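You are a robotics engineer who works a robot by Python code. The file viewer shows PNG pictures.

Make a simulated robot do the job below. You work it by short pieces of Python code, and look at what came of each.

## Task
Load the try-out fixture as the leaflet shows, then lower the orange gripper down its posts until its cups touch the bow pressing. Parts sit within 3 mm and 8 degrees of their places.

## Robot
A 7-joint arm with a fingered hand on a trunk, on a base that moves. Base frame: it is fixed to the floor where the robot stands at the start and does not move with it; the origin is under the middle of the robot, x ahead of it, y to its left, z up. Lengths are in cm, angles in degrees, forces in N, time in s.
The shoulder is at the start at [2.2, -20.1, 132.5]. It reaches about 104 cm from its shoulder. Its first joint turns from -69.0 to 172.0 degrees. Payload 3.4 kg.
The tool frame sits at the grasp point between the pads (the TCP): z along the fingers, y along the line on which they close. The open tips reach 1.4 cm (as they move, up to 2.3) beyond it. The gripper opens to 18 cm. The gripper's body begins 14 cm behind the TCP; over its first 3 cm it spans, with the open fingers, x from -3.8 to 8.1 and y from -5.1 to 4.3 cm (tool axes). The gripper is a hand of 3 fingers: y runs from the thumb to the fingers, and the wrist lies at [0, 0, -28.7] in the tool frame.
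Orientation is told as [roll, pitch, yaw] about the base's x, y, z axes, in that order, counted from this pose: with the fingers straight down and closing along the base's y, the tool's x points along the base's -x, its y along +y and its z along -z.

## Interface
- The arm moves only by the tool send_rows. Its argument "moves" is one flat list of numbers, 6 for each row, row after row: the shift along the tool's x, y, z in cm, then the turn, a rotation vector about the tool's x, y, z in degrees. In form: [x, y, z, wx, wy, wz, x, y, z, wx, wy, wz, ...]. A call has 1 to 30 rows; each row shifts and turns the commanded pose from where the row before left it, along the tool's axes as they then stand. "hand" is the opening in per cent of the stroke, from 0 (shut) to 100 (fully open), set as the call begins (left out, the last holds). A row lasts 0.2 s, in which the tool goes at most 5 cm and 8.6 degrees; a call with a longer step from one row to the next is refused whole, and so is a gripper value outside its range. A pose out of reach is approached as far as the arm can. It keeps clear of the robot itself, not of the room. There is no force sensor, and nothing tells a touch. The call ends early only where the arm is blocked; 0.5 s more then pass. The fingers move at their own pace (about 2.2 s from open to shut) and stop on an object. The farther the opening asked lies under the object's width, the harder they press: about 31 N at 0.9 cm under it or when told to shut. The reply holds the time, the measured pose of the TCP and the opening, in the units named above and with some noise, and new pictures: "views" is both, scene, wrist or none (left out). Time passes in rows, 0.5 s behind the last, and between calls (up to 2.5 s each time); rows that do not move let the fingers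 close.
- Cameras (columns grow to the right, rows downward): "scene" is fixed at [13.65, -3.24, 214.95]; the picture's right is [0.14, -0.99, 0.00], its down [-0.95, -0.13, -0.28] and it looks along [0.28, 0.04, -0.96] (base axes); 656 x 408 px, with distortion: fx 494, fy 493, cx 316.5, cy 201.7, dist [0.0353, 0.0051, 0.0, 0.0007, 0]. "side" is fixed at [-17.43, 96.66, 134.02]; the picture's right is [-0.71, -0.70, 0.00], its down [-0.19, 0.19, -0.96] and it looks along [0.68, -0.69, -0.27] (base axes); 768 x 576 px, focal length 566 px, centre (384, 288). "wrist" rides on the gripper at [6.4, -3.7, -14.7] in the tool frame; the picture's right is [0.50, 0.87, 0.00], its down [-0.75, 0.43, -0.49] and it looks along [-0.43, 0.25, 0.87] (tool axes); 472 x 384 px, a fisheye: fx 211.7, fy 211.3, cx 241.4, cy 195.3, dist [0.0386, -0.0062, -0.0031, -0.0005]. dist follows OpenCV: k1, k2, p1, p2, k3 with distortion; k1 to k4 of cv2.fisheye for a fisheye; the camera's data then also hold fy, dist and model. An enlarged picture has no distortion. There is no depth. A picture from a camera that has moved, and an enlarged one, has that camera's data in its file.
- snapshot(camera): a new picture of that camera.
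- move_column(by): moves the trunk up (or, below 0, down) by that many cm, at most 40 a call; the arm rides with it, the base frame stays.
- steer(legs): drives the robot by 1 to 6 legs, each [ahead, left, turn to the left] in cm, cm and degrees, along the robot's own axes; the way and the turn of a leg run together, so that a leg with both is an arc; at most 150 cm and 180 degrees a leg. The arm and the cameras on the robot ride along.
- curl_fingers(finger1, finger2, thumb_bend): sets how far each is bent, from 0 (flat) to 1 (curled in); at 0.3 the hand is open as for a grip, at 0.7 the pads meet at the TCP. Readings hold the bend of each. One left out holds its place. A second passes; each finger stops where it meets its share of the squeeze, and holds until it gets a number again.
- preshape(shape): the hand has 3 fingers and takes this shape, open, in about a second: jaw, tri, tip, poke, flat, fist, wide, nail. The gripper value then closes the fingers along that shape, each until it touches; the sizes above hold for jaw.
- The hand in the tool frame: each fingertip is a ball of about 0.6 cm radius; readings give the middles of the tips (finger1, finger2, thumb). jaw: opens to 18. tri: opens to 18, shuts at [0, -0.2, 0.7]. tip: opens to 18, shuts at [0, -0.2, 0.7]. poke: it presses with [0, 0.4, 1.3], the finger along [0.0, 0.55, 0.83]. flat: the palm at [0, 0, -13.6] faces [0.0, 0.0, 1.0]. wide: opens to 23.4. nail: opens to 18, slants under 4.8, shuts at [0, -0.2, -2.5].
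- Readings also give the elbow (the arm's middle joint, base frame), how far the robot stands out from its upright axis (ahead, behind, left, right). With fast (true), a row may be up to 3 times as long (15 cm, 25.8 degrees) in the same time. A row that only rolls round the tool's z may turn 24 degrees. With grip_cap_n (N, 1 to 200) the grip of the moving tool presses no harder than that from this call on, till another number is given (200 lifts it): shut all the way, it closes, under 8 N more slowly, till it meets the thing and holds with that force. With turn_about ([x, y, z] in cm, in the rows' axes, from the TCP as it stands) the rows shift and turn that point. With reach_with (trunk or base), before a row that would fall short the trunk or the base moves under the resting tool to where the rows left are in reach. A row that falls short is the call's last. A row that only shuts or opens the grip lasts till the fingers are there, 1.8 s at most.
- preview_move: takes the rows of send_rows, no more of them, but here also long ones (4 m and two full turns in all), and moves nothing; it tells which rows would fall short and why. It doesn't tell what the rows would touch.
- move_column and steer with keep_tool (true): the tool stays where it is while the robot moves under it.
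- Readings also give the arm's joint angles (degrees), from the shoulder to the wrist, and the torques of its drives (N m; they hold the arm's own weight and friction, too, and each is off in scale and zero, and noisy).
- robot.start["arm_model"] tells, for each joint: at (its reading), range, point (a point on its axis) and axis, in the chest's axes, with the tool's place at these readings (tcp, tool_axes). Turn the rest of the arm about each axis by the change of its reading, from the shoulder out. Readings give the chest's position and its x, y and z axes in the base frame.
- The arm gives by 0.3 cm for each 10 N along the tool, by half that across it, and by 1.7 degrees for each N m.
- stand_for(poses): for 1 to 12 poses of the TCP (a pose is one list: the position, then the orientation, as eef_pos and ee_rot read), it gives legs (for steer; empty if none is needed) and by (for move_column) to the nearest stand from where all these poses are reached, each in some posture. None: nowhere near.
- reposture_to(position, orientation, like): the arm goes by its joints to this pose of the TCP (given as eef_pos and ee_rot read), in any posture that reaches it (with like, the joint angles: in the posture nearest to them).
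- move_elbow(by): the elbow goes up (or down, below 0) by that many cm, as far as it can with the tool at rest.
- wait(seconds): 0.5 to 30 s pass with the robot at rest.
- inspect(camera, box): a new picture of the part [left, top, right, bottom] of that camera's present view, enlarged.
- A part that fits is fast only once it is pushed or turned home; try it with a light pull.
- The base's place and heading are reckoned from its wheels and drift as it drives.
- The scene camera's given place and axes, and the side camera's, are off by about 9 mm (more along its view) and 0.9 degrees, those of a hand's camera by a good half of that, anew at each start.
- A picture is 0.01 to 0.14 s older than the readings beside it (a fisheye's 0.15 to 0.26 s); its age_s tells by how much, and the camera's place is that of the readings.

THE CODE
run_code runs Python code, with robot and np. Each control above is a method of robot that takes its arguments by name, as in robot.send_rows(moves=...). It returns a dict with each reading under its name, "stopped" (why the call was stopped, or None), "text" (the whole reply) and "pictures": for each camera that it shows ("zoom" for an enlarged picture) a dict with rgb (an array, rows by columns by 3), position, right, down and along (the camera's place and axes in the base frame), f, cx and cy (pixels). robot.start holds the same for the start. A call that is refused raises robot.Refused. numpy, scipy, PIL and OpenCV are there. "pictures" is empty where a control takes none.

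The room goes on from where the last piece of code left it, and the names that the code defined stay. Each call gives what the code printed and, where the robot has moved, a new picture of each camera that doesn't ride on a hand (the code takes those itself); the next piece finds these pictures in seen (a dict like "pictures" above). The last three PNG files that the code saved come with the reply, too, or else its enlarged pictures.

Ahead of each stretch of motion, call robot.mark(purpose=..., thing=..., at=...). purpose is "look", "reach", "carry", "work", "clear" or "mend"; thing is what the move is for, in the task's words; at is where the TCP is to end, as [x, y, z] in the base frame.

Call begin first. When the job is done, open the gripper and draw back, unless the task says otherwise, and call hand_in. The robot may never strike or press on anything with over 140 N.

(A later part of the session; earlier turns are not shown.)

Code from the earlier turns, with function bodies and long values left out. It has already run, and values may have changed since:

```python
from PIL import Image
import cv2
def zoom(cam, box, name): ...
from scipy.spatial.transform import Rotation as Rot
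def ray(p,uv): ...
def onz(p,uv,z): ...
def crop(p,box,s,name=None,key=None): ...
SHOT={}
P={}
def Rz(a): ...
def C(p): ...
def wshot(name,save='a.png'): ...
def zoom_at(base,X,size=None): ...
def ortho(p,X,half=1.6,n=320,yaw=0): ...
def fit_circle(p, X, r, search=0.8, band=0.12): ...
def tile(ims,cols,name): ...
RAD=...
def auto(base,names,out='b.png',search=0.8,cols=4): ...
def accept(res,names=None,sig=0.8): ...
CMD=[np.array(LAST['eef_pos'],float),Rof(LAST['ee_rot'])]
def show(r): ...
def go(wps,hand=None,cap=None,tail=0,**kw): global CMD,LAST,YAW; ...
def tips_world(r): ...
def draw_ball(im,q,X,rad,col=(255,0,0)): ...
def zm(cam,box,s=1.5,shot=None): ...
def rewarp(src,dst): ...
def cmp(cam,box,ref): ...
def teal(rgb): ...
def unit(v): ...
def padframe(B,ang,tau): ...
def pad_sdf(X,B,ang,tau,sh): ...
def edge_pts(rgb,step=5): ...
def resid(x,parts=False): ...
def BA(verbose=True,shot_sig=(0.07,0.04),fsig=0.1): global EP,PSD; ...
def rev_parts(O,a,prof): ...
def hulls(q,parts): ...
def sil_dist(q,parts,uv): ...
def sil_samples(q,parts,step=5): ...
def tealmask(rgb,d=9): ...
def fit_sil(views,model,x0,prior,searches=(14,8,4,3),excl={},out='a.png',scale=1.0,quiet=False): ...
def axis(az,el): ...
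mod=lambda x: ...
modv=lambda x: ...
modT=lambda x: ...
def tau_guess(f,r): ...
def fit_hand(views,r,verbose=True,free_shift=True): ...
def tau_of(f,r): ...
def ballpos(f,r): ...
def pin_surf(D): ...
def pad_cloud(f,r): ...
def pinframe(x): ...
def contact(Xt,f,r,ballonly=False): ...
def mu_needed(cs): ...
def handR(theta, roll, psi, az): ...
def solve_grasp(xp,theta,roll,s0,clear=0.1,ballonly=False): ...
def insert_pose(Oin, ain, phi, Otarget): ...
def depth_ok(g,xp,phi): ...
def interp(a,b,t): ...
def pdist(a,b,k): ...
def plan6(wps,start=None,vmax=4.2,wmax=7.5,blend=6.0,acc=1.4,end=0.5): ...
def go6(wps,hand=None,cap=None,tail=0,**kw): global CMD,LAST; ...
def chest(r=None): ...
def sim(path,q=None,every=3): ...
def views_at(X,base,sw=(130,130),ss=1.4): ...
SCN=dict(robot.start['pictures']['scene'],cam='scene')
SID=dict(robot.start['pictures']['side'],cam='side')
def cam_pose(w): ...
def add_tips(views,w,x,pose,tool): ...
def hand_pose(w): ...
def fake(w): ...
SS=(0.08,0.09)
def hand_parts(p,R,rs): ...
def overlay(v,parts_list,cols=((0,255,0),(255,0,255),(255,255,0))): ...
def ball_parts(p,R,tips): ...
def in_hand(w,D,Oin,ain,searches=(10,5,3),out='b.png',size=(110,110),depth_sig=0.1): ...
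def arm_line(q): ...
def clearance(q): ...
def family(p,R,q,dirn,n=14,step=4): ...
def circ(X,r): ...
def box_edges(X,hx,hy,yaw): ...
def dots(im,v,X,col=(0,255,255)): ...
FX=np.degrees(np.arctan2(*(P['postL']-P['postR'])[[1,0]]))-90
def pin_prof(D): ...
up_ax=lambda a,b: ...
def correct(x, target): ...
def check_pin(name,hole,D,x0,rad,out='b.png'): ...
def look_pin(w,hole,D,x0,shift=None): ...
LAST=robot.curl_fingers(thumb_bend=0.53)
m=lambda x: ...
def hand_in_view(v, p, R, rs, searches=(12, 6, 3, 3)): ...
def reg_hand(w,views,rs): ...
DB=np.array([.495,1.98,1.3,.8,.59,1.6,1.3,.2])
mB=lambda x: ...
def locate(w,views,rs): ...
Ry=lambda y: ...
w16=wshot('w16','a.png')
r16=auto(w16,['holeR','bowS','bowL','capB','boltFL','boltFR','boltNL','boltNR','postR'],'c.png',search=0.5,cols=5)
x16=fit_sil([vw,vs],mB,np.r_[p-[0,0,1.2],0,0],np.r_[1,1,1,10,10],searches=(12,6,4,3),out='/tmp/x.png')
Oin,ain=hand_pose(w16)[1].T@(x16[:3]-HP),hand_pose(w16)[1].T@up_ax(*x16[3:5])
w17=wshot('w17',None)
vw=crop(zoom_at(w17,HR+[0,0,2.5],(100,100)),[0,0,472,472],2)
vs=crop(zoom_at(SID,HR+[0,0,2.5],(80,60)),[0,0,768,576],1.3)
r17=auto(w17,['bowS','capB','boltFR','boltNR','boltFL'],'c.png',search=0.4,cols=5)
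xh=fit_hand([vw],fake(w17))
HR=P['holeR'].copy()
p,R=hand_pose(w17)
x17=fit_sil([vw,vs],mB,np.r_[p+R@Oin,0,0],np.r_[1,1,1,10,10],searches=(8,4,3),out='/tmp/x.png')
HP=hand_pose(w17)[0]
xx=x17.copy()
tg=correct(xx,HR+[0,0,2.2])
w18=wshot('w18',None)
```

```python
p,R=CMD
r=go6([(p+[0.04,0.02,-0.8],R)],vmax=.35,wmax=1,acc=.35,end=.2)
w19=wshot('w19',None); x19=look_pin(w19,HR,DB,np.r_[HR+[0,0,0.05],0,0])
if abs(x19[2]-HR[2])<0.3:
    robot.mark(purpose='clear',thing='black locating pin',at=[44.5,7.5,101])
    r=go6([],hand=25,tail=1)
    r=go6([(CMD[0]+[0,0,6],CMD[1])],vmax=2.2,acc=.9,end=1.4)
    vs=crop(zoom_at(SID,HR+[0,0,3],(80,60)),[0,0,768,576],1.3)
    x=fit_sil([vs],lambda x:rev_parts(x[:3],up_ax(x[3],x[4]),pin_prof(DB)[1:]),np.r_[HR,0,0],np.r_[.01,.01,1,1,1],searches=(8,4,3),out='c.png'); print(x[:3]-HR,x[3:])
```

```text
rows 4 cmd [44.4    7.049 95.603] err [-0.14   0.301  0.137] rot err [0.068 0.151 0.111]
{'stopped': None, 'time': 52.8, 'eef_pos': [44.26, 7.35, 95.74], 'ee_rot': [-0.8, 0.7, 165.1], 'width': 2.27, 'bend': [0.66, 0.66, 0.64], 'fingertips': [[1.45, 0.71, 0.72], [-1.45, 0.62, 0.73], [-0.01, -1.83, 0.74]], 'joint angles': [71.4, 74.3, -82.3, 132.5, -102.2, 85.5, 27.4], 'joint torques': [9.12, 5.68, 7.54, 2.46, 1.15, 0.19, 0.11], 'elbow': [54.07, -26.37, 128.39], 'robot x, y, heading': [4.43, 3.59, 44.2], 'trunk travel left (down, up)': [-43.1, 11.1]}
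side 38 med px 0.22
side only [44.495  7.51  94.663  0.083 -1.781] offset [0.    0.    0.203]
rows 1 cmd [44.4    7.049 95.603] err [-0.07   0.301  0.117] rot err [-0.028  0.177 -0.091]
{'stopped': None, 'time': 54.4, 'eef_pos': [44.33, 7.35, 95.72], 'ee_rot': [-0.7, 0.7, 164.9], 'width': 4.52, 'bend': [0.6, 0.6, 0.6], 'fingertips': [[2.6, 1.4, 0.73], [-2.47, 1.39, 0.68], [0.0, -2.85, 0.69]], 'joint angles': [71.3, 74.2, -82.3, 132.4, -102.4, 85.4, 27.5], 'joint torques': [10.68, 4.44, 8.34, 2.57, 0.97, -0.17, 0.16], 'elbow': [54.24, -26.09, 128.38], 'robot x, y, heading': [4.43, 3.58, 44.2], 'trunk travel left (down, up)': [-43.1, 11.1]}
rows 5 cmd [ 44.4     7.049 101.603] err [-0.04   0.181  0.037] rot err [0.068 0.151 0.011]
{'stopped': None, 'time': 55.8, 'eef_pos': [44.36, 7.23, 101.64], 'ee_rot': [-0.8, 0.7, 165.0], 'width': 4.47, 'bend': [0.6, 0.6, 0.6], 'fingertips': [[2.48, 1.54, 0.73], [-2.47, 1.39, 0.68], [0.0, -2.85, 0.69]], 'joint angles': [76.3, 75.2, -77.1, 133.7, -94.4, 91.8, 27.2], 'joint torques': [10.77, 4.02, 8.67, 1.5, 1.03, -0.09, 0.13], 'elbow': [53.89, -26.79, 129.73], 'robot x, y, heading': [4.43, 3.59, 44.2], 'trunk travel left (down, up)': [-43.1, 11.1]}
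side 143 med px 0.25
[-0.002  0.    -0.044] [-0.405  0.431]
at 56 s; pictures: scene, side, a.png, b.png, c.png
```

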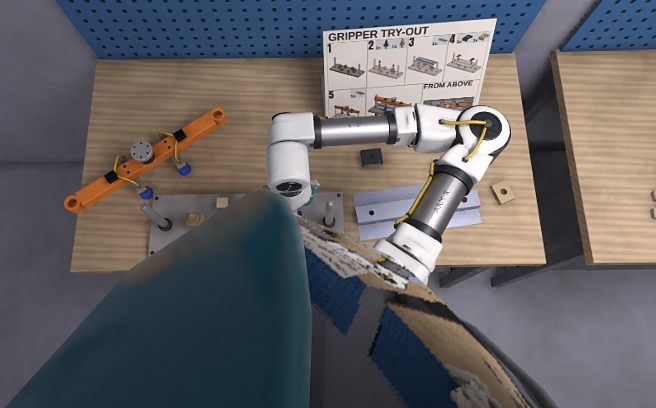

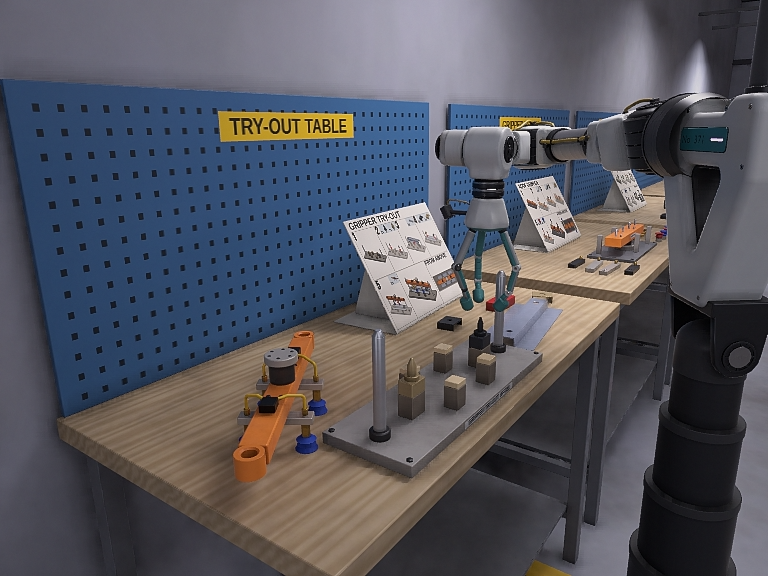

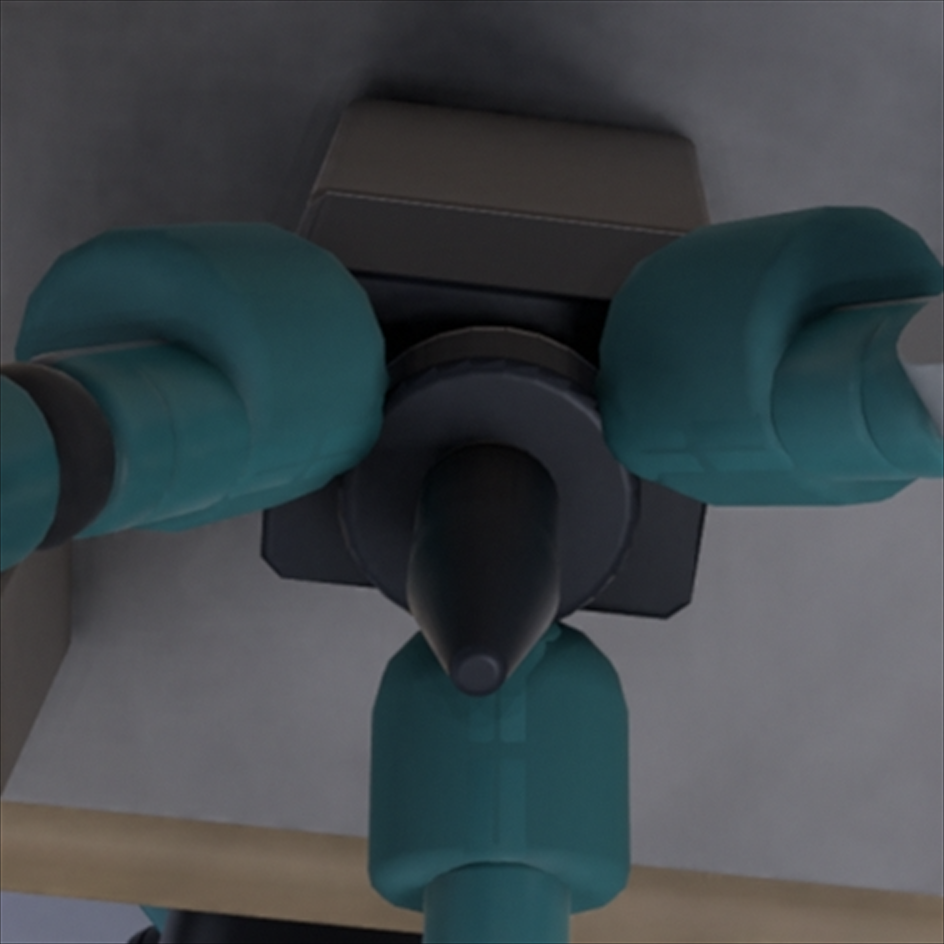

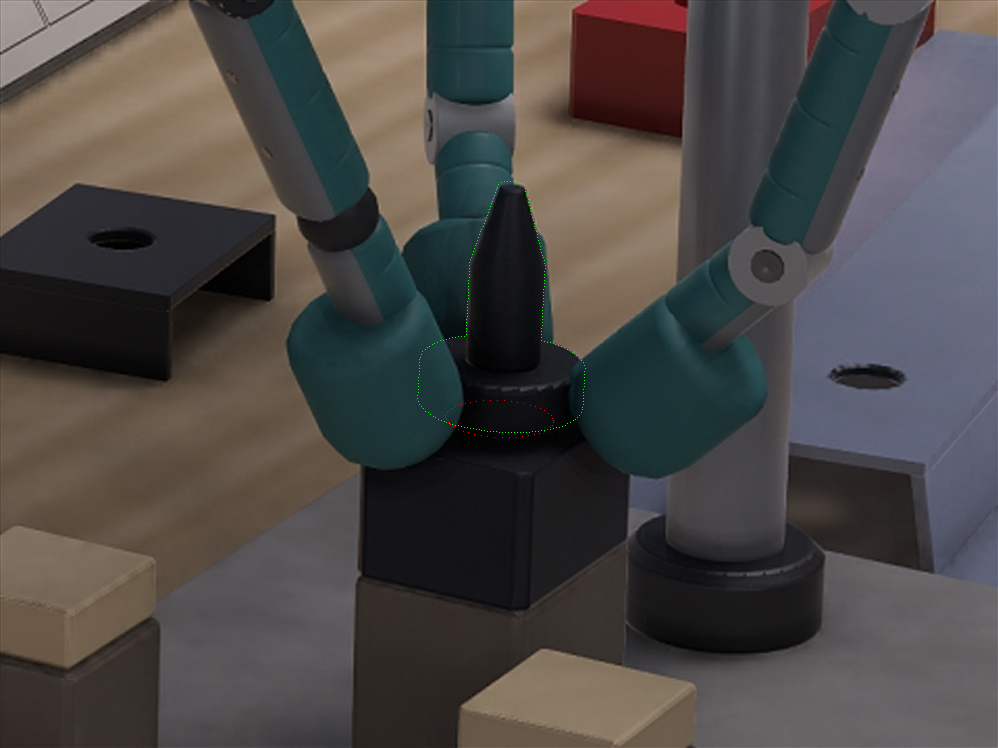

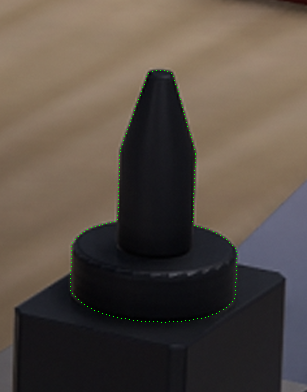

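```python
def bow_frame(S_,L_):
    c=(S_+L_)/2; return c,np.degrees(np.arctan2(*(S_-L_)[[1,0]]))
bc,byaw=bow_frame(P['bowS'],P['bowL']); Q=Rz(byaw)
for n in ('crNL','crNR','crFL','crFR','flNL','flNR','flFL'): print(n,(Q.T@(P[n]-bc)).round(2))
o,d=ray(C('sC'),(60,577)); print('wall foot',Q.T@(onz(C('sC'),(60,577),P['flNL'][2])-bc),Q.T@(onz(C('sC'),(789,473),P['flNL'][2])-bc))
print(bc,byaw,np.linalg.norm(P['bowS']-P['bowL']),np.linalg.norm(P['holeL']-P['holeR']))
RBW=Ry(byaw); gb=bc+0.98*RBW[:,1]; gb[2]=88.1; print(gb)
robot.mark(purpose='reach',thing='bow pressing',at=[float(v) for v in gb])
BIAS=np.array([-0.05,0.27,0.05])
r=go6([(CMD[0]+[3,1,8],Ry(163),4),(np.array([57,-6,110.]),Ry(135),8),(gb+[0,0,14]-BIAS,RBW,5),(gb+[0,0,7]-BIAS,RBW)],hand=52,vmax=4,wmax=7.5,acc=1.2,end=.4)
w20=wshot('w20','a.png')
```

```text
crNL [16.47  2.16 -0.  ]
crNR [-16.44   2.15  -0.  ]
crFL [16.45 -2.22  0.  ]
crFR [-16.46  -2.19  -0.01]
flNL [16.42  6.61 -2.17]
flNR [-16.4    6.56  -2.17]
flFL [16.48 -6.52 -2.17]
wall foot [16.439  2.44  -2.166] [-16.459   2.553  -2.166]
[ 53.306 -24.278  88.51 ] 106.06176848781176 24.965417830554607 24.986774503777706
[ 52.364 -24.549  88.1  ]
rows 17 cmd [ 52.414 -24.819  95.05 ] err [-0.044  0.269 -0.02 ] rot err [ 0.22  -0.041 -0.362]
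{'stopped': None, 'time': 60.3, 'eef_pos': [52.37, -24.55, 95.03], 'ee_rot': [-0.1, -0.2, 105.7], 'width': 9.34, 'bend': [0.49, 0.49, 0.49], 'fingertips': [[4.58, 2.66, 0.76], [-4.57, 2.75, 0.76], [0.05, -5.32, 0.69]], 'joint angles': [80.3, 128.1, -99.8, 121.2, -94.2, 71.3, 21.8], 'joint torques': [-5.09, 3.62, 8.46, 1.89, 0.84, -0.23, 0.18], 'elbow': [27.2, -47.24, 135.72], 'robot x, y, heading': [4.43, 3.59, 44.2], 'trunk travel left (down, up)': [-43.1, 11.1]}
at 60 s; pictures: scene, side, a.png
```

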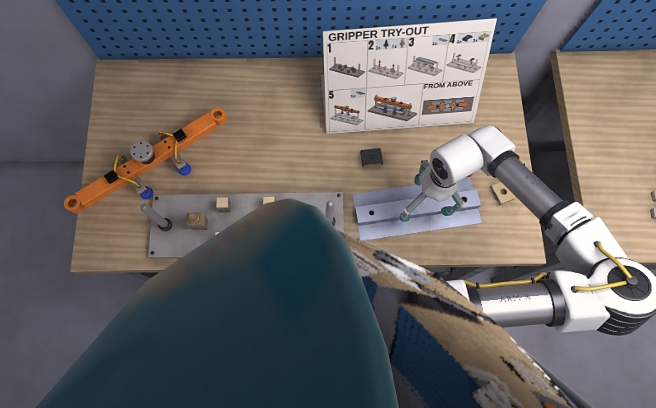

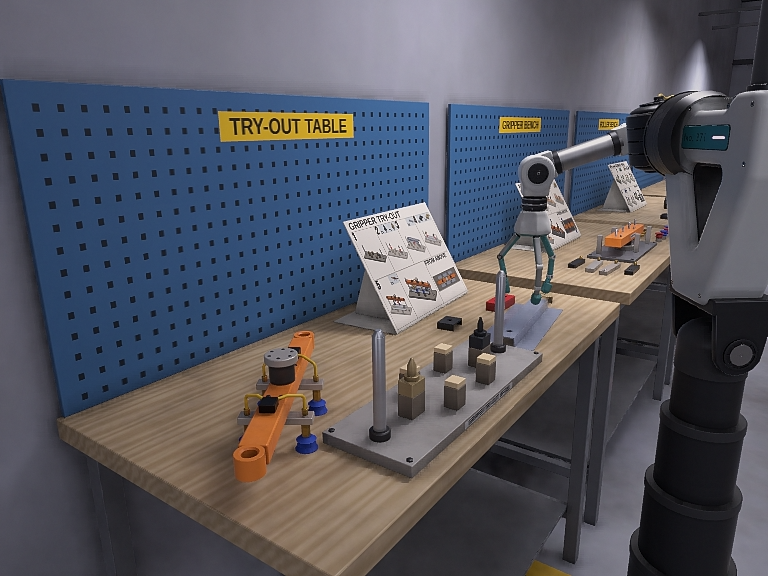

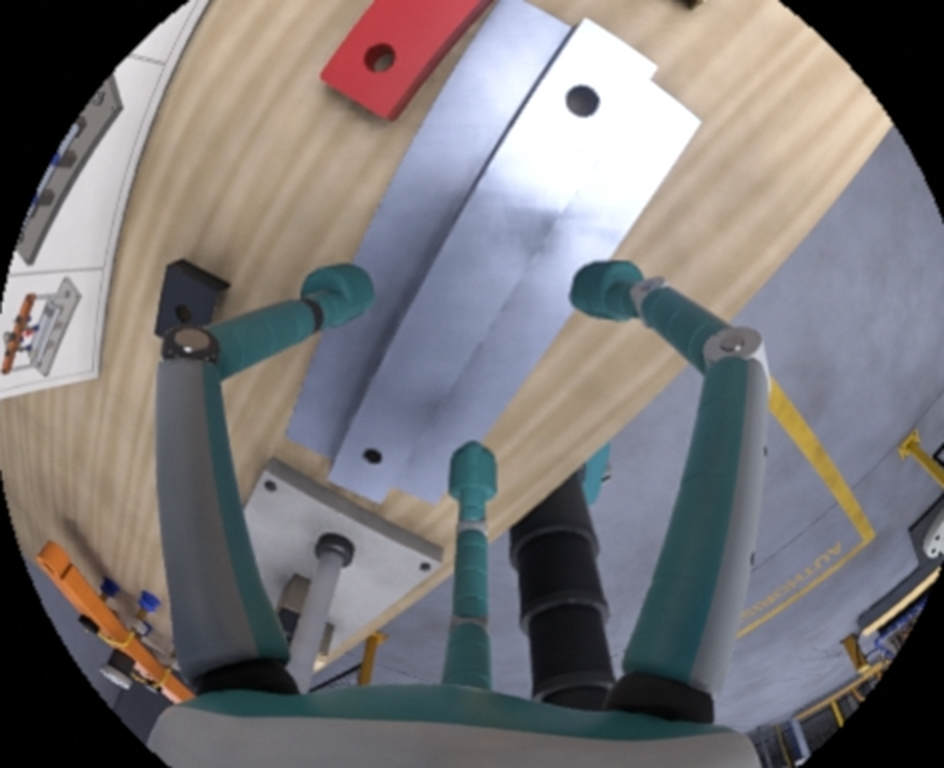

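```python
r20=auto(w20,['bowS','bowL','redL','capB','boltFR','boltNR'],'c.png',search=0.6,cols=6)
ok=all(np.linalg.norm((r20[n][2]-P[n])[:2])<0.35 for n in ('bowS','bowL'))
if ok:
    accept(r20,['bowS','bowL','redL'],1.0); accept(r20,['capB','boltFR','boltNR'],2.0)
    BA(['bowS','bowL'],shot_sig=SS)
    p,R=hand_pose(w20); BIAS=p-CMD[0]; RB=R@CMD[1].T; print(BIAS,np.degrees(Rot.from_matrix(RB).as_rotvec()))
    bc,byaw=bow_frame(P['bowS'],P['bowL']); RBW=Ry(byaw); gb=bc+0.98*RBW[:,1]; gb[2]=P['flNL'][2]+1.0+0.73
    r=go6([(gb-BIAS+[0,0,3.5],RB.T@RBW,1.5),(gb-BIAS,RB.T@RBW)],vmax=2,acc=.8,end=.3)
    r=go6([],hand=0,cap=200,tail=1)
    w21=wshot('w21','a.png')
```

```text
bowS d [0.047 0.023] r 0.696 e 0.010
bowL d [ 0.096 -0.063] r 0.892 e 0.003
redL d [ 0.086 -0.033] r 0.797 e 0.008
capB d [ 0.091 -0.006] r 0.651 e 0.009
boltFR d [ 0.085 -0.086] r 0.553 e 0.017
boltNR d [0.019 0.014] r 0.498 e 0.015
chi2 77.2 dof 268 EP [ 0.09  -0.089 -0.239]
scene [-0.109  0.111  0.031 -0.544 -0.036  0.072 -0.004] +- [0.085 0.087 0.105 0.218 0.215 0.212]
side [ 0.319 -0.013 -0.778 -0.319 -0.375  0.679  0.013] +- [0.043 0.107 0.069 0.275 0.105 0.292]
wrist [-0.041 -0.156  0.244  0.422  0.346 -0.884 -0.037] +- [0.062 0.071 0.073 0.026 0.023 0.042]
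w0 [ 0.036  0.007 -0.022 -0.009 -0.022  0.009]
w1 [-0.009  0.002  0.008 -0.011 -0.023  0.057]
w13 [ 0.006 -0.006  0.022  0.003 -0.005 -0.02 ]
w16 [ 0.008  0.03  -0.032 -0.054 -0.014 -0.023]
w17 [ 0.034 -0.003 -0.008  0.113 -0.059  0.005]
w2 [-0.031  0.007 -0.02  -0.039  0.032  0.091]
w20 [ 0.01   0.004  0.013 -0.065  0.038 -0.078]
w4 [ 0.002  0.004 -0.001  0.049  0.035 -0.049]
bowS [ 49.865 -12.294  88.53 ] [0.045 0.045 0.048]
bowL [ 56.781 -36.283  88.515] [0.046 0.047 0.048]
[-0.044  0.263  0.049] [ 0.238 -0.05  -0.352]
rows 7 cmd [ 52.425 -24.823  88.04 ] err [-0.175  0.493  0.17 ] rot err [-0.078 -0.039 -0.135]
{'stopped': None, 'time': 62.1, 'eef_pos': [52.25, -24.33, 88.21], 'ee_rot': [0.1, 0.3, 106.3], 'width': 9.34, 'bend': [0.49, 0.49, 0.49], 'fingertips': [[4.58, 2.66, 0.76], [-4.57, 2.75, 0.76], [0.05, -5.32, 0.69]], 'joint angles': [80.9, 123.2, -110.5, 117.9, -99.7, 62.5, 24.2], 'joint torques': [-4.08, 3.36, 8.19, 1.87, 0.8, -0.26, 0.21], 'elbow': [29.81, -46.38, 134.3], 'robot x, y, heading': [4.43, 3.59, 44.2], 'trunk travel left (down, up)': [-43.1, 11.1]}
rows 1 cmd [ 52.425 -24.823  88.04 ] err [-0.205  0.473  0.17 ] rot err [-0.078 -0.039 -0.135]
{'stopped': None, 'time': 64.0, 'eef_pos': [52.22, -24.35, 88.21], 'ee_rot': [0.1, 0.3, 106.3], 'width': 5.73, 'bend': [0.58, 0.58, 0.56], 'fingertips': [[2.75, 1.78, 0.77], [-2.64, 1.61, 0.78], [-0.07, -3.93, 0.83]], 'joint angles': [80.9, 123.2, -110.5, 117.8, -99.7, 62.5, 24.1], 'joint torques': [-3.43, 3.09, 9.14, 1.52, 0.76, -0.5, 0.12], 'elbow': [29.81, -46.38, 134.3], 'robot x, y, heading': [4.43, 3.59, 44.2], 'trunk travel left (down, up)': [-43.1, 11.1]}
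at 64 s; pictures: scene, side, c.png, a.png
```

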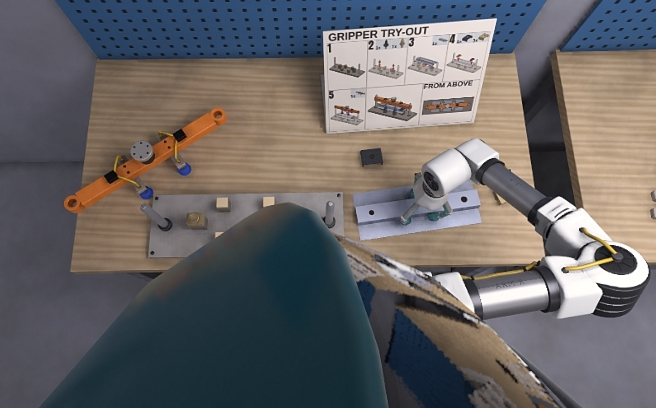

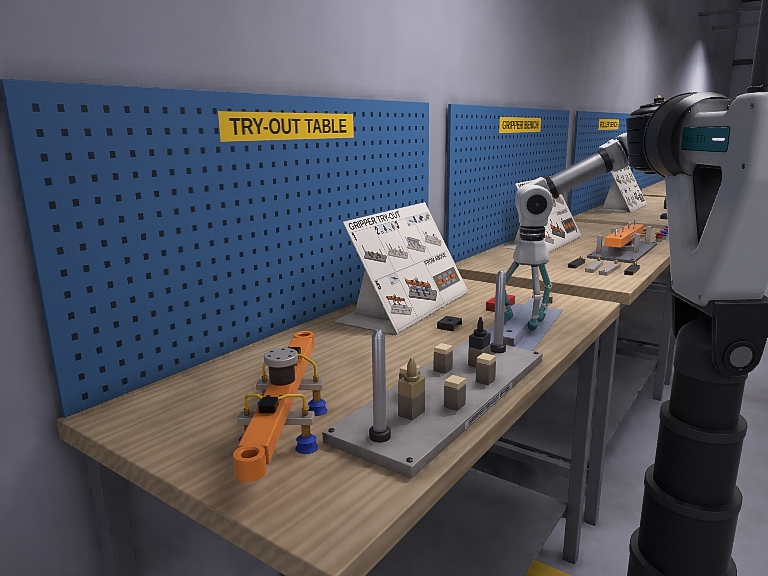

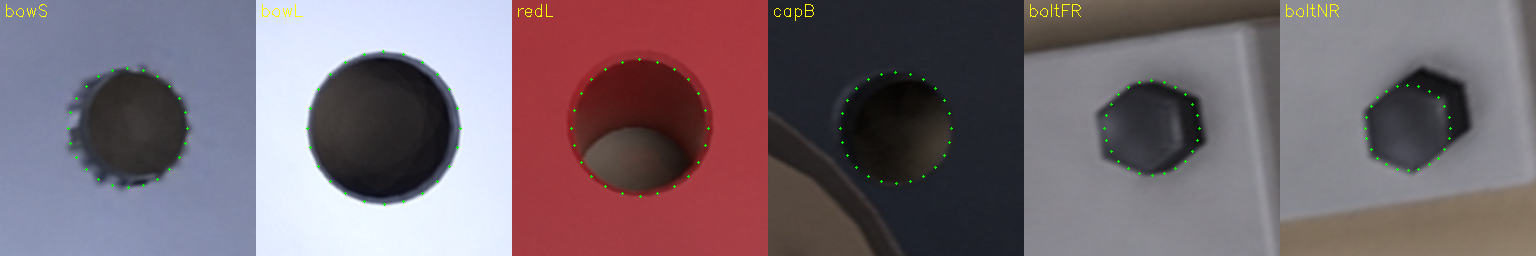

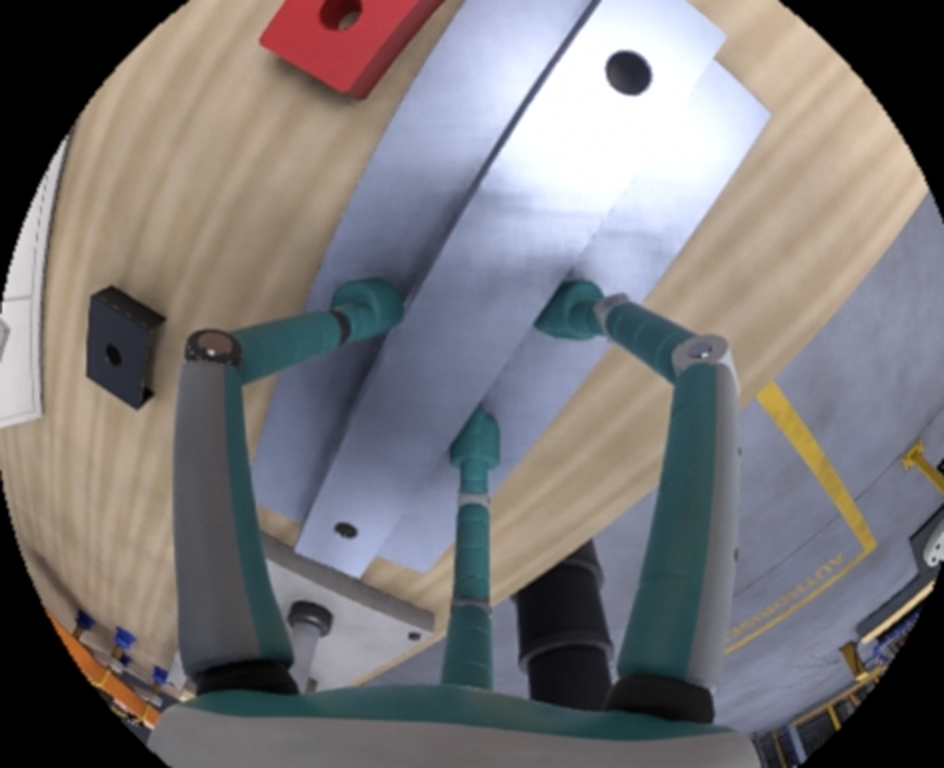

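```python
r21=auto(w21,['bowS','bowL','capB'],'/tmp/x.png',search=0.6)
d=P['capB']-r21['capB'][2]; SHOT['w21']=np.r_[0,0,0,d]
p,R=hand_pose(w21); BIN={n:R.T@(r21[n][2]+d-p) for n in ('bowS','bowL')}; print(BIN)
robot.mark(purpose='carry',thing='bow pressing',at=[43.7,20,94.9])
r=go6([(CMD[0]+[0,0,6],CMD[1])],vmax=1.4,acc=.5,end=1.0)
w22=wshot('w22','a.png')
def bow_holes(w,out='b.png',search=.6):
    p,R=hand_pose(w); res={}; ims=[]
    for n in ('bowS','bowL'):
        X=p+R@BIN[n]; z=zoom_at(w,X); c,rr,e=fit_circle(z,X,RAD[n],search); res[n]=c
        im=ortho(z,c,1.6,300).copy(); cv2.circle(im,(150,150),int(rr*300/3.2),(0,255,0),1); ims.append(im)
        print(n,'in hand',R.T@(c-p),'change',(R.T@(c-X)).round(2),'r %.2f e %.3f'%(rr,e))
    tile(ims,2,out); return res
bh=bow_holes(w22)
zz=zoom('side',[470,250,590,360],'c.png')
```

```text
bowS d [-0.077 -0.103] r 0.689 e 0.006
bowL d [-0.134 -0.031] r 0.888 e 0.003
capB d [-0.162 -0.167] r 0.637 e 0.005
{'bowS': array([-12.268,  -1.06 ,  -0.374]), 'bowL': array([12.613, -1.004, -0.293])}
rows 6 cmd [ 52.425 -24.823  94.04 ] err [-0.055  0.413  0.09 ] rot err [-0.05  -0.135 -0.135]
{'stopped': None, 'time': 65.8, 'eef_pos': [52.37, -24.41, 94.13], 'ee_rot': [0.0, 0.3, 106.3], 'width': 4.29, 'bend': [0.7, 0.61, 0.55], 'fingertips': [[0.36, 0.22, 0.79], [-2.33, 1.3, 0.74], [-0.02, -4.09, 0.71]], 'joint angles': [80.4, 127.1, -101.3, 120.9, -95.4, 70.4, 22.2], 'joint torques': [-4.67, 3.48, 8.88, 1.3, 1.0, -0.14, 0.13], 'elbow': [27.79, -47.34, 135.45], 'robot x, y, heading': [4.43, 3.59, 44.2], 'trunk travel left (down, up)': [-43.1, 11.1]}
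bowS in hand [-12.696  -0.786  -0.375] change [-0.43  0.27 -0.  ] r 0.72 e 0.026
bowL in hand [12.991 -0.862 -0.292] change [0.38 0.14 0.  ] r 0.82 e 0.023
c.png (576, 768, 3) {'position': array([-17.43,  96.66, 134.02]), 'right': array([-0.711, -0.703,  0.   ]), 'down': array([-0.187,  0.189, -0.964]), 'along': array([ 0.678, -0.685, -0.265]), 'f': 2966.1, 'cx': -380.5, 'cy': 199.0, 'age_s': 0.107}
at 67 s; pictures: scene, side, a.png, b.png, c.png
```

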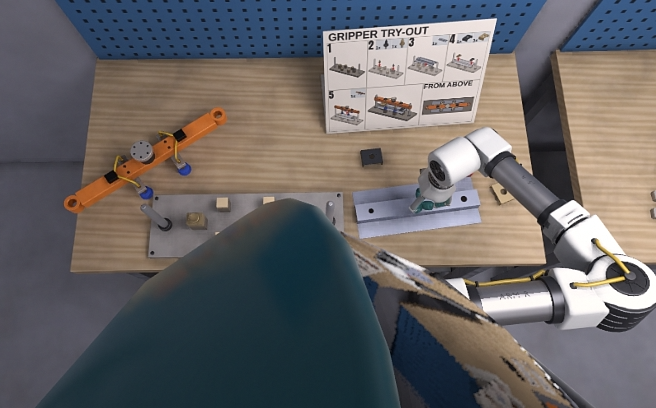

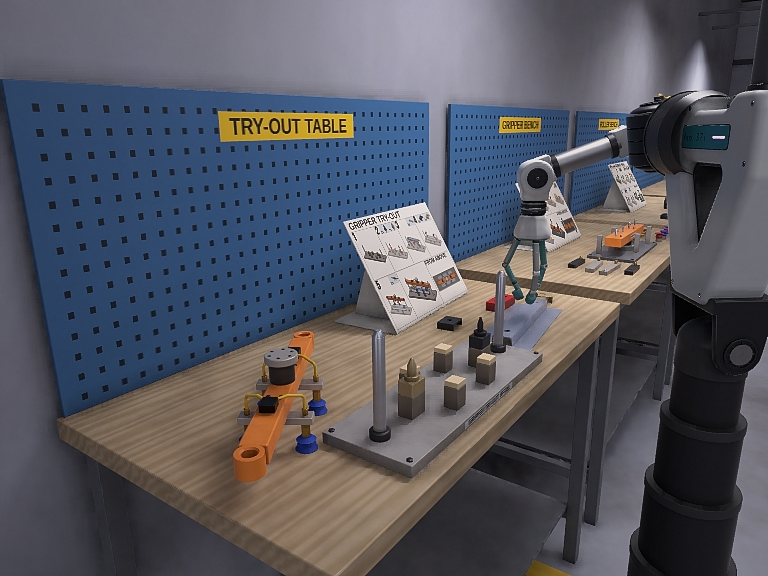

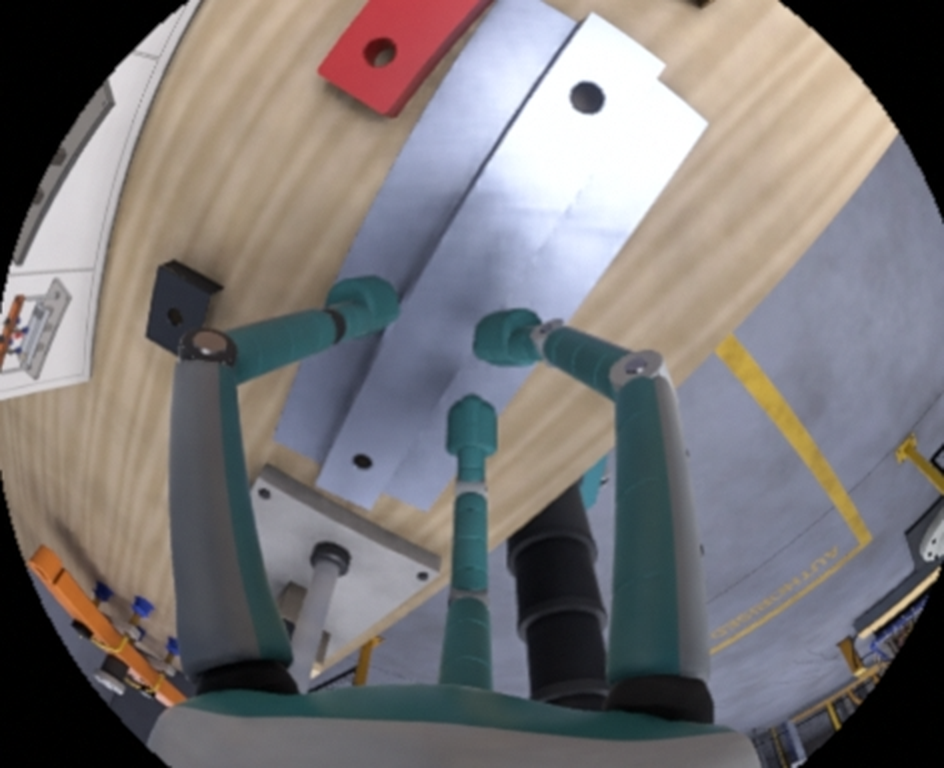

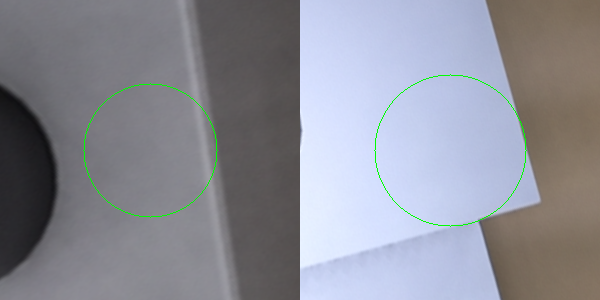

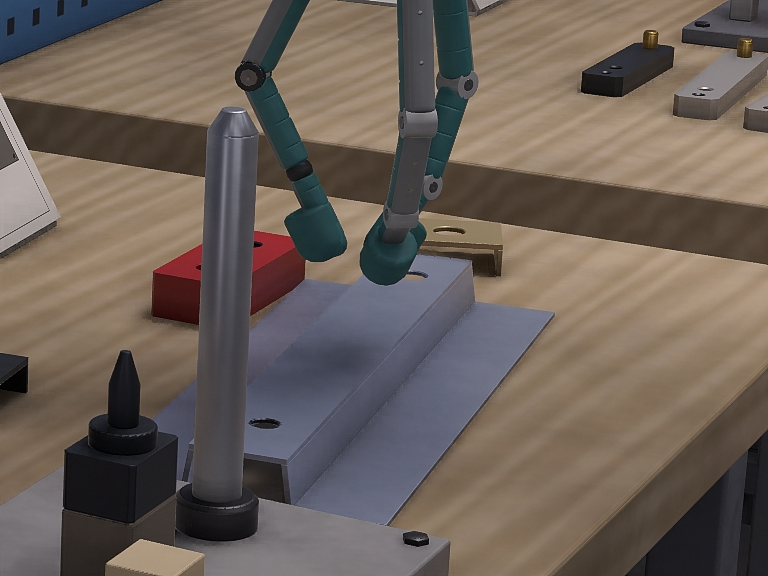

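```python
r22=auto(w22,['bowS','bowL','redL','capB','boltFR','boltNR'],'c.png',search=1.0,cols=6)
SC=dict(SCN); rs=auto(SC,['bowS','bowL','redS','capB'],'b.png',search=1.0)
print(LAST['text']); print(robot.preview_move(moves=[0,0,0,0,0,0])['text'])
```

```text
bowS d [0.382 0.046] r 0.690 e 0.008
bowL d [ 0.103 -0.096] r 0.892 e 0.003
redL d [-0.068 -0.116] r 0.798 e 0.009
capB d [-0.118 -0.143] r 0.644 e 0.008
boltFR d [-1.004 -0.613] r 0.437 e 0.018
boltNR d [-0.133 -0.162] r 0.489 e 0.010
bowS d [0.501 0.14 ] r 0.691 e 0.011
bowL d [0.128 0.092] r 0.830 e 0.008
redS d [-1.079 -0.957] r 0.641 e 0.034
capB d [-0.032  0.   ] r 0.665 e 0.015
time: 65.8
eef_pos: [52.37, -24.41, 94.13]
ee_rot: [0.0, 0.3, 106.3]
width: 4.29
shape: jaw
bend: [0.7, 0.61, 0.55]
fingertips: [[0.36, 0.22, 0.79], [-2.33, 1.3, 0.74], [-0.02, -4.09, 0.71]]
joint angles: [80.4, 127.1, -101.3, 120.9, -95.4, 70.4, 22.2]
joint torques: [-4.67, 3.48, 8.88, 1.3, 1.0, -0.14, 0.13]
elbow: [27.79, -47.34, 135.45]
joints allow a turn about the tool's z of: [150.0, -190.0]
trunk travel left (down, up): [-43.1, 11.1]
robot x, y, heading: [4.43, 3.59, 44.2]
stands out: [28.8, 27.9, 26.8, 64.3]
chest position: [4.94, 3.04, 132.29]
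chest axes: [[0.7173, 0.6967, -0.0073], [-0.6967, 0.7173, 0.0062], [0.0096, 0.0006, 1.0]]
every row is in reach
fingertips at the last pose, as now bent (base frame): [[52.4, -24.8, 93.3], [51.8, -24.0, 93.3], [53.7, -24.0, 93.4]]
at 67 s; pictures: scene, side, c.png, b.png
```

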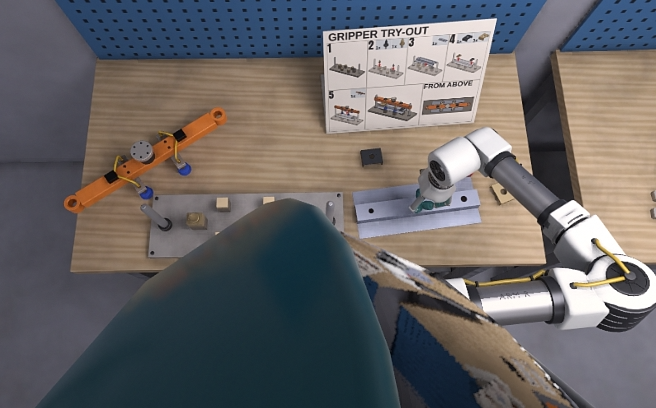

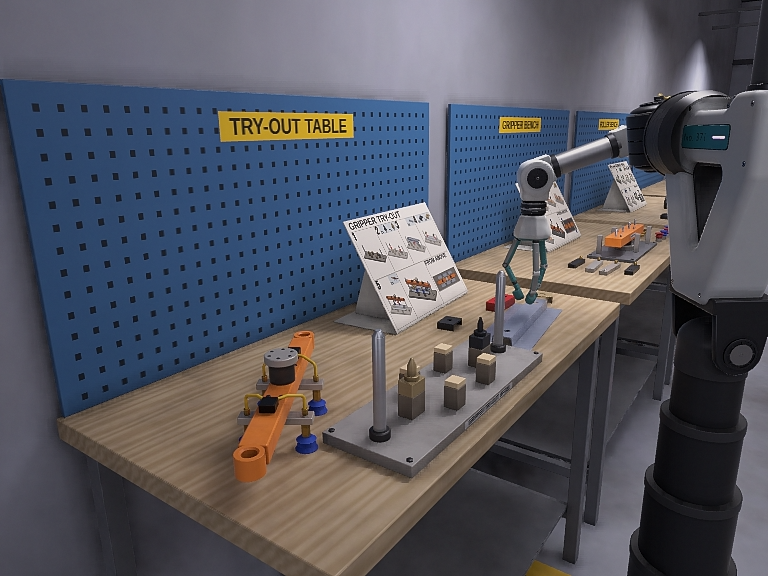

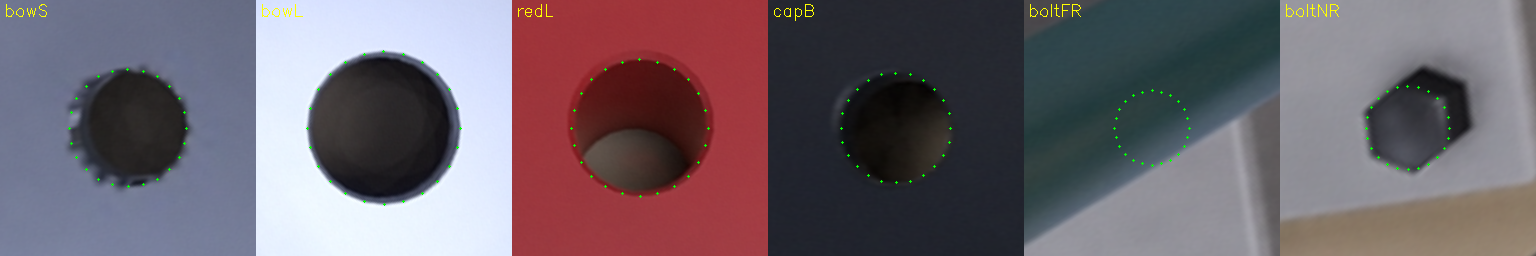

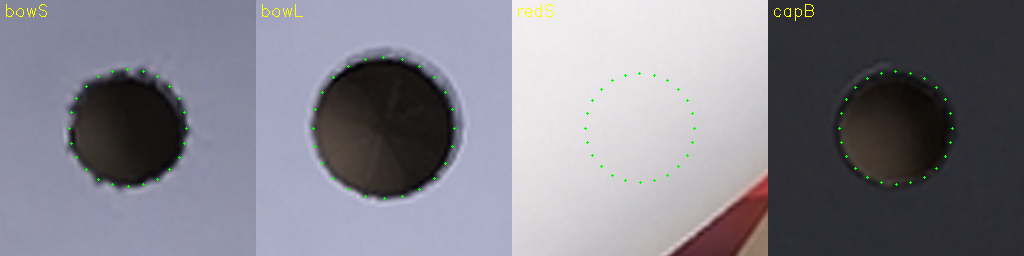

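```python
BS=P['bowS']+[0.52,0.15,0]; BL=P['bowL']+[0.17,0.05,0]
bc,byaw=bow_frame(BS,BL); RBW=Ry(byaw); print(bc,byaw)
gb=bc+0.98*RBW[:,1]; gb[2]=P['flNL'][2]+0.78+0.73
BIAS=np.array([-0.06,0.36,0.12]); RB=Rot.from_rotvec(np.radians([0.1,-0.05,-0.25])).as_matrix()
robot.mark(purpose='mend',thing='bow pressing, which slipped from the fingers',at=[float(v) for v in gb])
r=go6([(gb-BIAS+[0,0,3.6],RB.T@RBW)],hand=54,vmax=0.55,wmax=1,acc=.4,end=.5)
r=go6([(gb-BIAS,RB.T@RBW)],vmax=1.4,acc=.8,end=.3)
r=go6([],hand=0,cap=200,tail=1)
for i in range(2):
    LAST=robot.wait(seconds=0.6); print(LAST['time'],LAST['bend'],LAST['fingertips'],LAST['width'],LAST['eef_pos'],LAST['joint torques'])
w23=wshot('w23','a.png')
```

```text
[ 53.668 -24.189  88.523] 105.24757684668383
rows 6 cmd [ 52.783 -24.806  91.349] err [-0.303  0.306 -0.049] rot err [ 0.047  0.143 -0.198]
{'stopped': None, 'time': 68.9, 'eef_pos': [52.48, -24.5, 91.3], 'ee_rot': [0.2, 0.0, 105.3], 'width': 9.73, 'bend': [0.49, 0.48, 0.48], 'fingertips': [[4.66, 2.73, 0.71], [-4.79, 2.72, 0.75], [-0.01, -5.48, 0.75]], 'joint angles': [81.5, 125.1, -106.1, 118.8, -97.3, 67.2, 23.5], 'joint torques': [-4.37, 3.2, 8.59, 1.6, 0.84, -0.24, 0.14], 'elbow': [28.79, -46.66, 134.87], 'robot x, y, heading': [4.43, 3.59, 44.2], 'trunk travel left (down, up)': [-43.1, 11.1]}
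rows 5 cmd [ 52.783 -24.806  87.749] err [-0.203  0.386 -0.089] rot err [ 0.047  0.143 -0.198]
{'stopped': None, 'time': 70.3, 'eef_pos': [52.58, -24.42, 87.66], 'ee_rot': [0.2, 0.0, 105.3], 'width': 9.73, 'bend': [0.49, 0.48, 0.48], 'fingertips': [[4.66, 2.73, 0.71], [-4.79, 2.72, 0.75], [-0.01, -5.48, 0.75]], 'joint angles': [81.1, 122.1, -111.6, 116.6, -99.6, 61.6, 25.0], 'joint torques': [-3.87, 3.49, 8.27, 2.22, 0.8, -0.25, 0.21], 'elbow': [30.75, -46.37, 134.22], 'robot x, y, heading': [4.43, 3.59, 44.2], 'trunk travel left (down, up)': [-43.1, 11.1]}
rows 1 cmd [ 52.783 -24.806  87.749] err [-0.233  0.426  0.001] rot err [ 0.047  0.143 -0.198]
{'stopped': None, 'time': 72.1, 'eef_pos': [52.55, -24.38, 87.75], 'ee_rot': [0.2, 0.0, 105.3], 'width': 6.2, 'bend': [0.57, 0.57, 0.55], 'fingertips': [[2.86, 1.76, 0.73], [-2.87, 1.77, 0.72], [0.05, -4.02, 0.7]], 'joint angles': [81.0, 122.1, -111.6, 116.6, -99.7, 61.6, 25.0], 'joint torques': [-3.13, 3.66, 9.31, 1.76, 0.77, -0.6, 0.16], 'elbow': [30.75, -46.37, 134.22], 'robot x, y, heading': [4.43, 3.59, 44.2], 'trunk travel left (down, up)': [-43.1, 11.1]}
72.7 [0.59, 0.59, 0.55] [[2.54, 1.67, 0.82], [-2.74, 1.64, 0.81], [0.03, -4.21, 0.85]] 5.72 [52.56, -24.39, 87.78] [-2.76, 3.35, 9.07, 1.83, 0.8, -0.72, 0.15]
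73.3 [0.61, 0.59, 0.55] [[2.15, 1.65, 0.75], [-2.73, 1.57, 0.76], [0.03, -4.21, 0.85]] 5.72 [52.57, -24.39, 87.77] [-2.77, 3.01, 9.1, 2.03, 0.83, -0.72, 0.14]
at 73 s; pictures: scene, side, a.png
```

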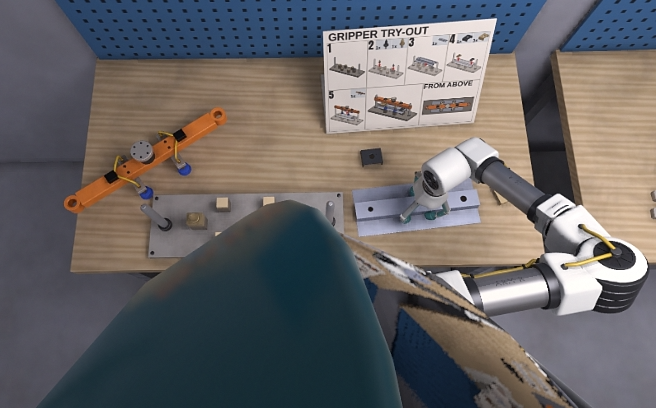

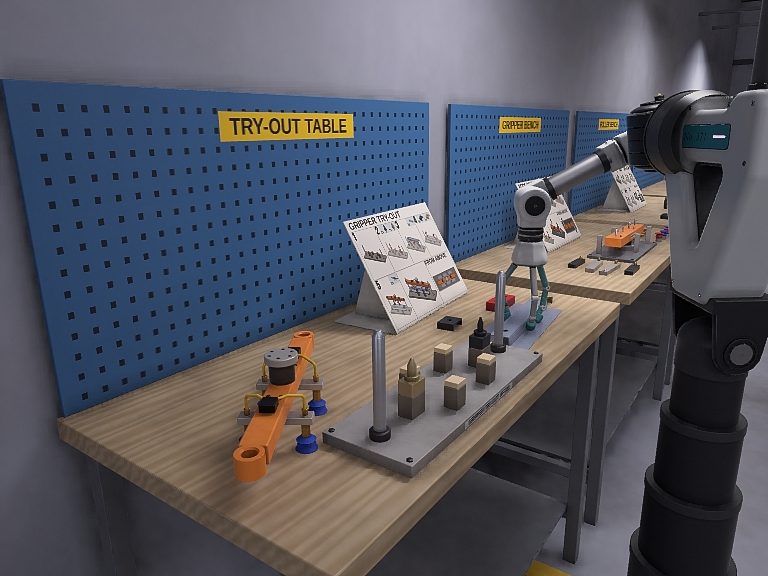

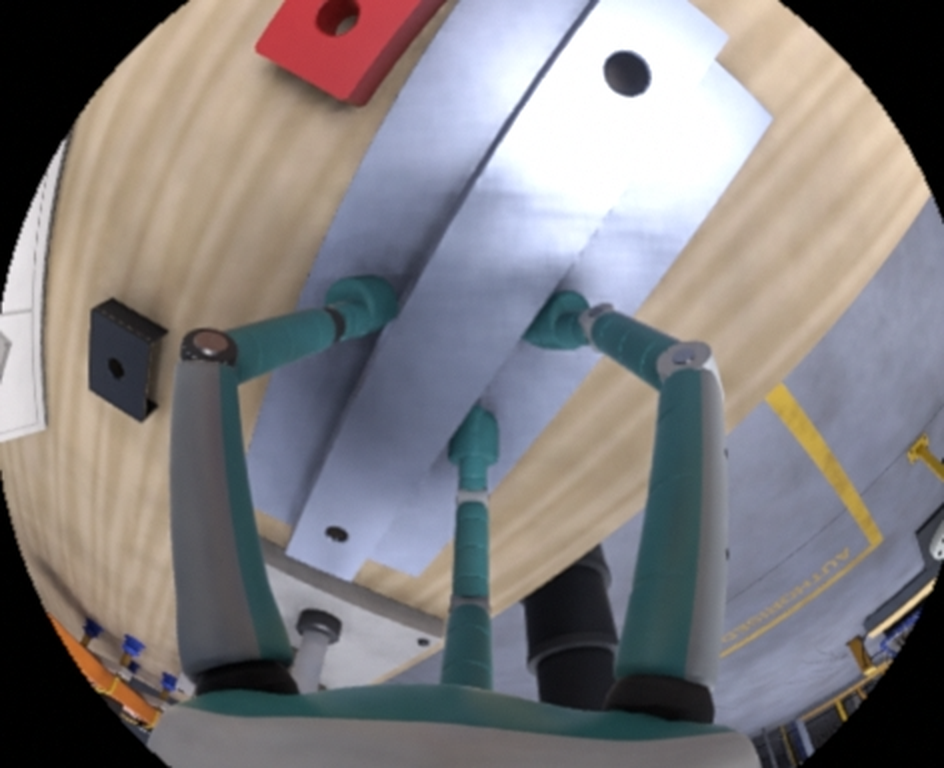

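```python
for i in range(3):
    LAST=robot.wait(seconds=0.6); print(LAST['time'],LAST['bend'],LAST['fingertips'],LAST['width'],LAST['eef_pos'],LAST['joint torques'])
w24=wshot('w24',None)
v=crop(zoom_at(w24,hand_pose(w24)[0]+[0,0,-.7],(170,170)),[0,0,472,472],2); Image.fromarray(v['rgb']).save('a.png')
rs=auto(SC,['bowS','bowL'],'b.png',search=1.5)
```

```text
73.9 [0.62, 0.59, 0.54] [[1.95, 1.57, 0.74], [-2.73, 1.57, 0.76], [0.03, -4.29, 0.66]] 5.8 [52.58, -24.4, 87.76] [-2.87, 2.94, 9.29, 1.87, 0.98, -0.66, 0.09]
74.5 [0.63, 0.59, 0.53] [[1.66, 1.27, 0.85], [-2.73, 1.57, 0.76], [-0.04, -4.51, 0.71]] 5.8 [52.6, -24.43, 87.77] [-2.77, 2.7, 8.96, 1.92, 0.93, -0.66, 0.13]
75.1 [0.64, 0.59, 0.52] [[1.48, 1.18, 0.8], [-2.73, 1.57, 0.76], [-0.02, -4.57, 0.64]] 5.69 [52.59, -24.42, 87.79] [-2.9, 3.48, 9.1, 2.21, 0.89, -0.74, 0.16]
bowS d [1.626 0.79 ] r 0.687 e 0.012
bowL d [0.212 0.47 ] r 0.826 e 0.007
at 75 s; pictures: scene, side, a.png, b.png
```

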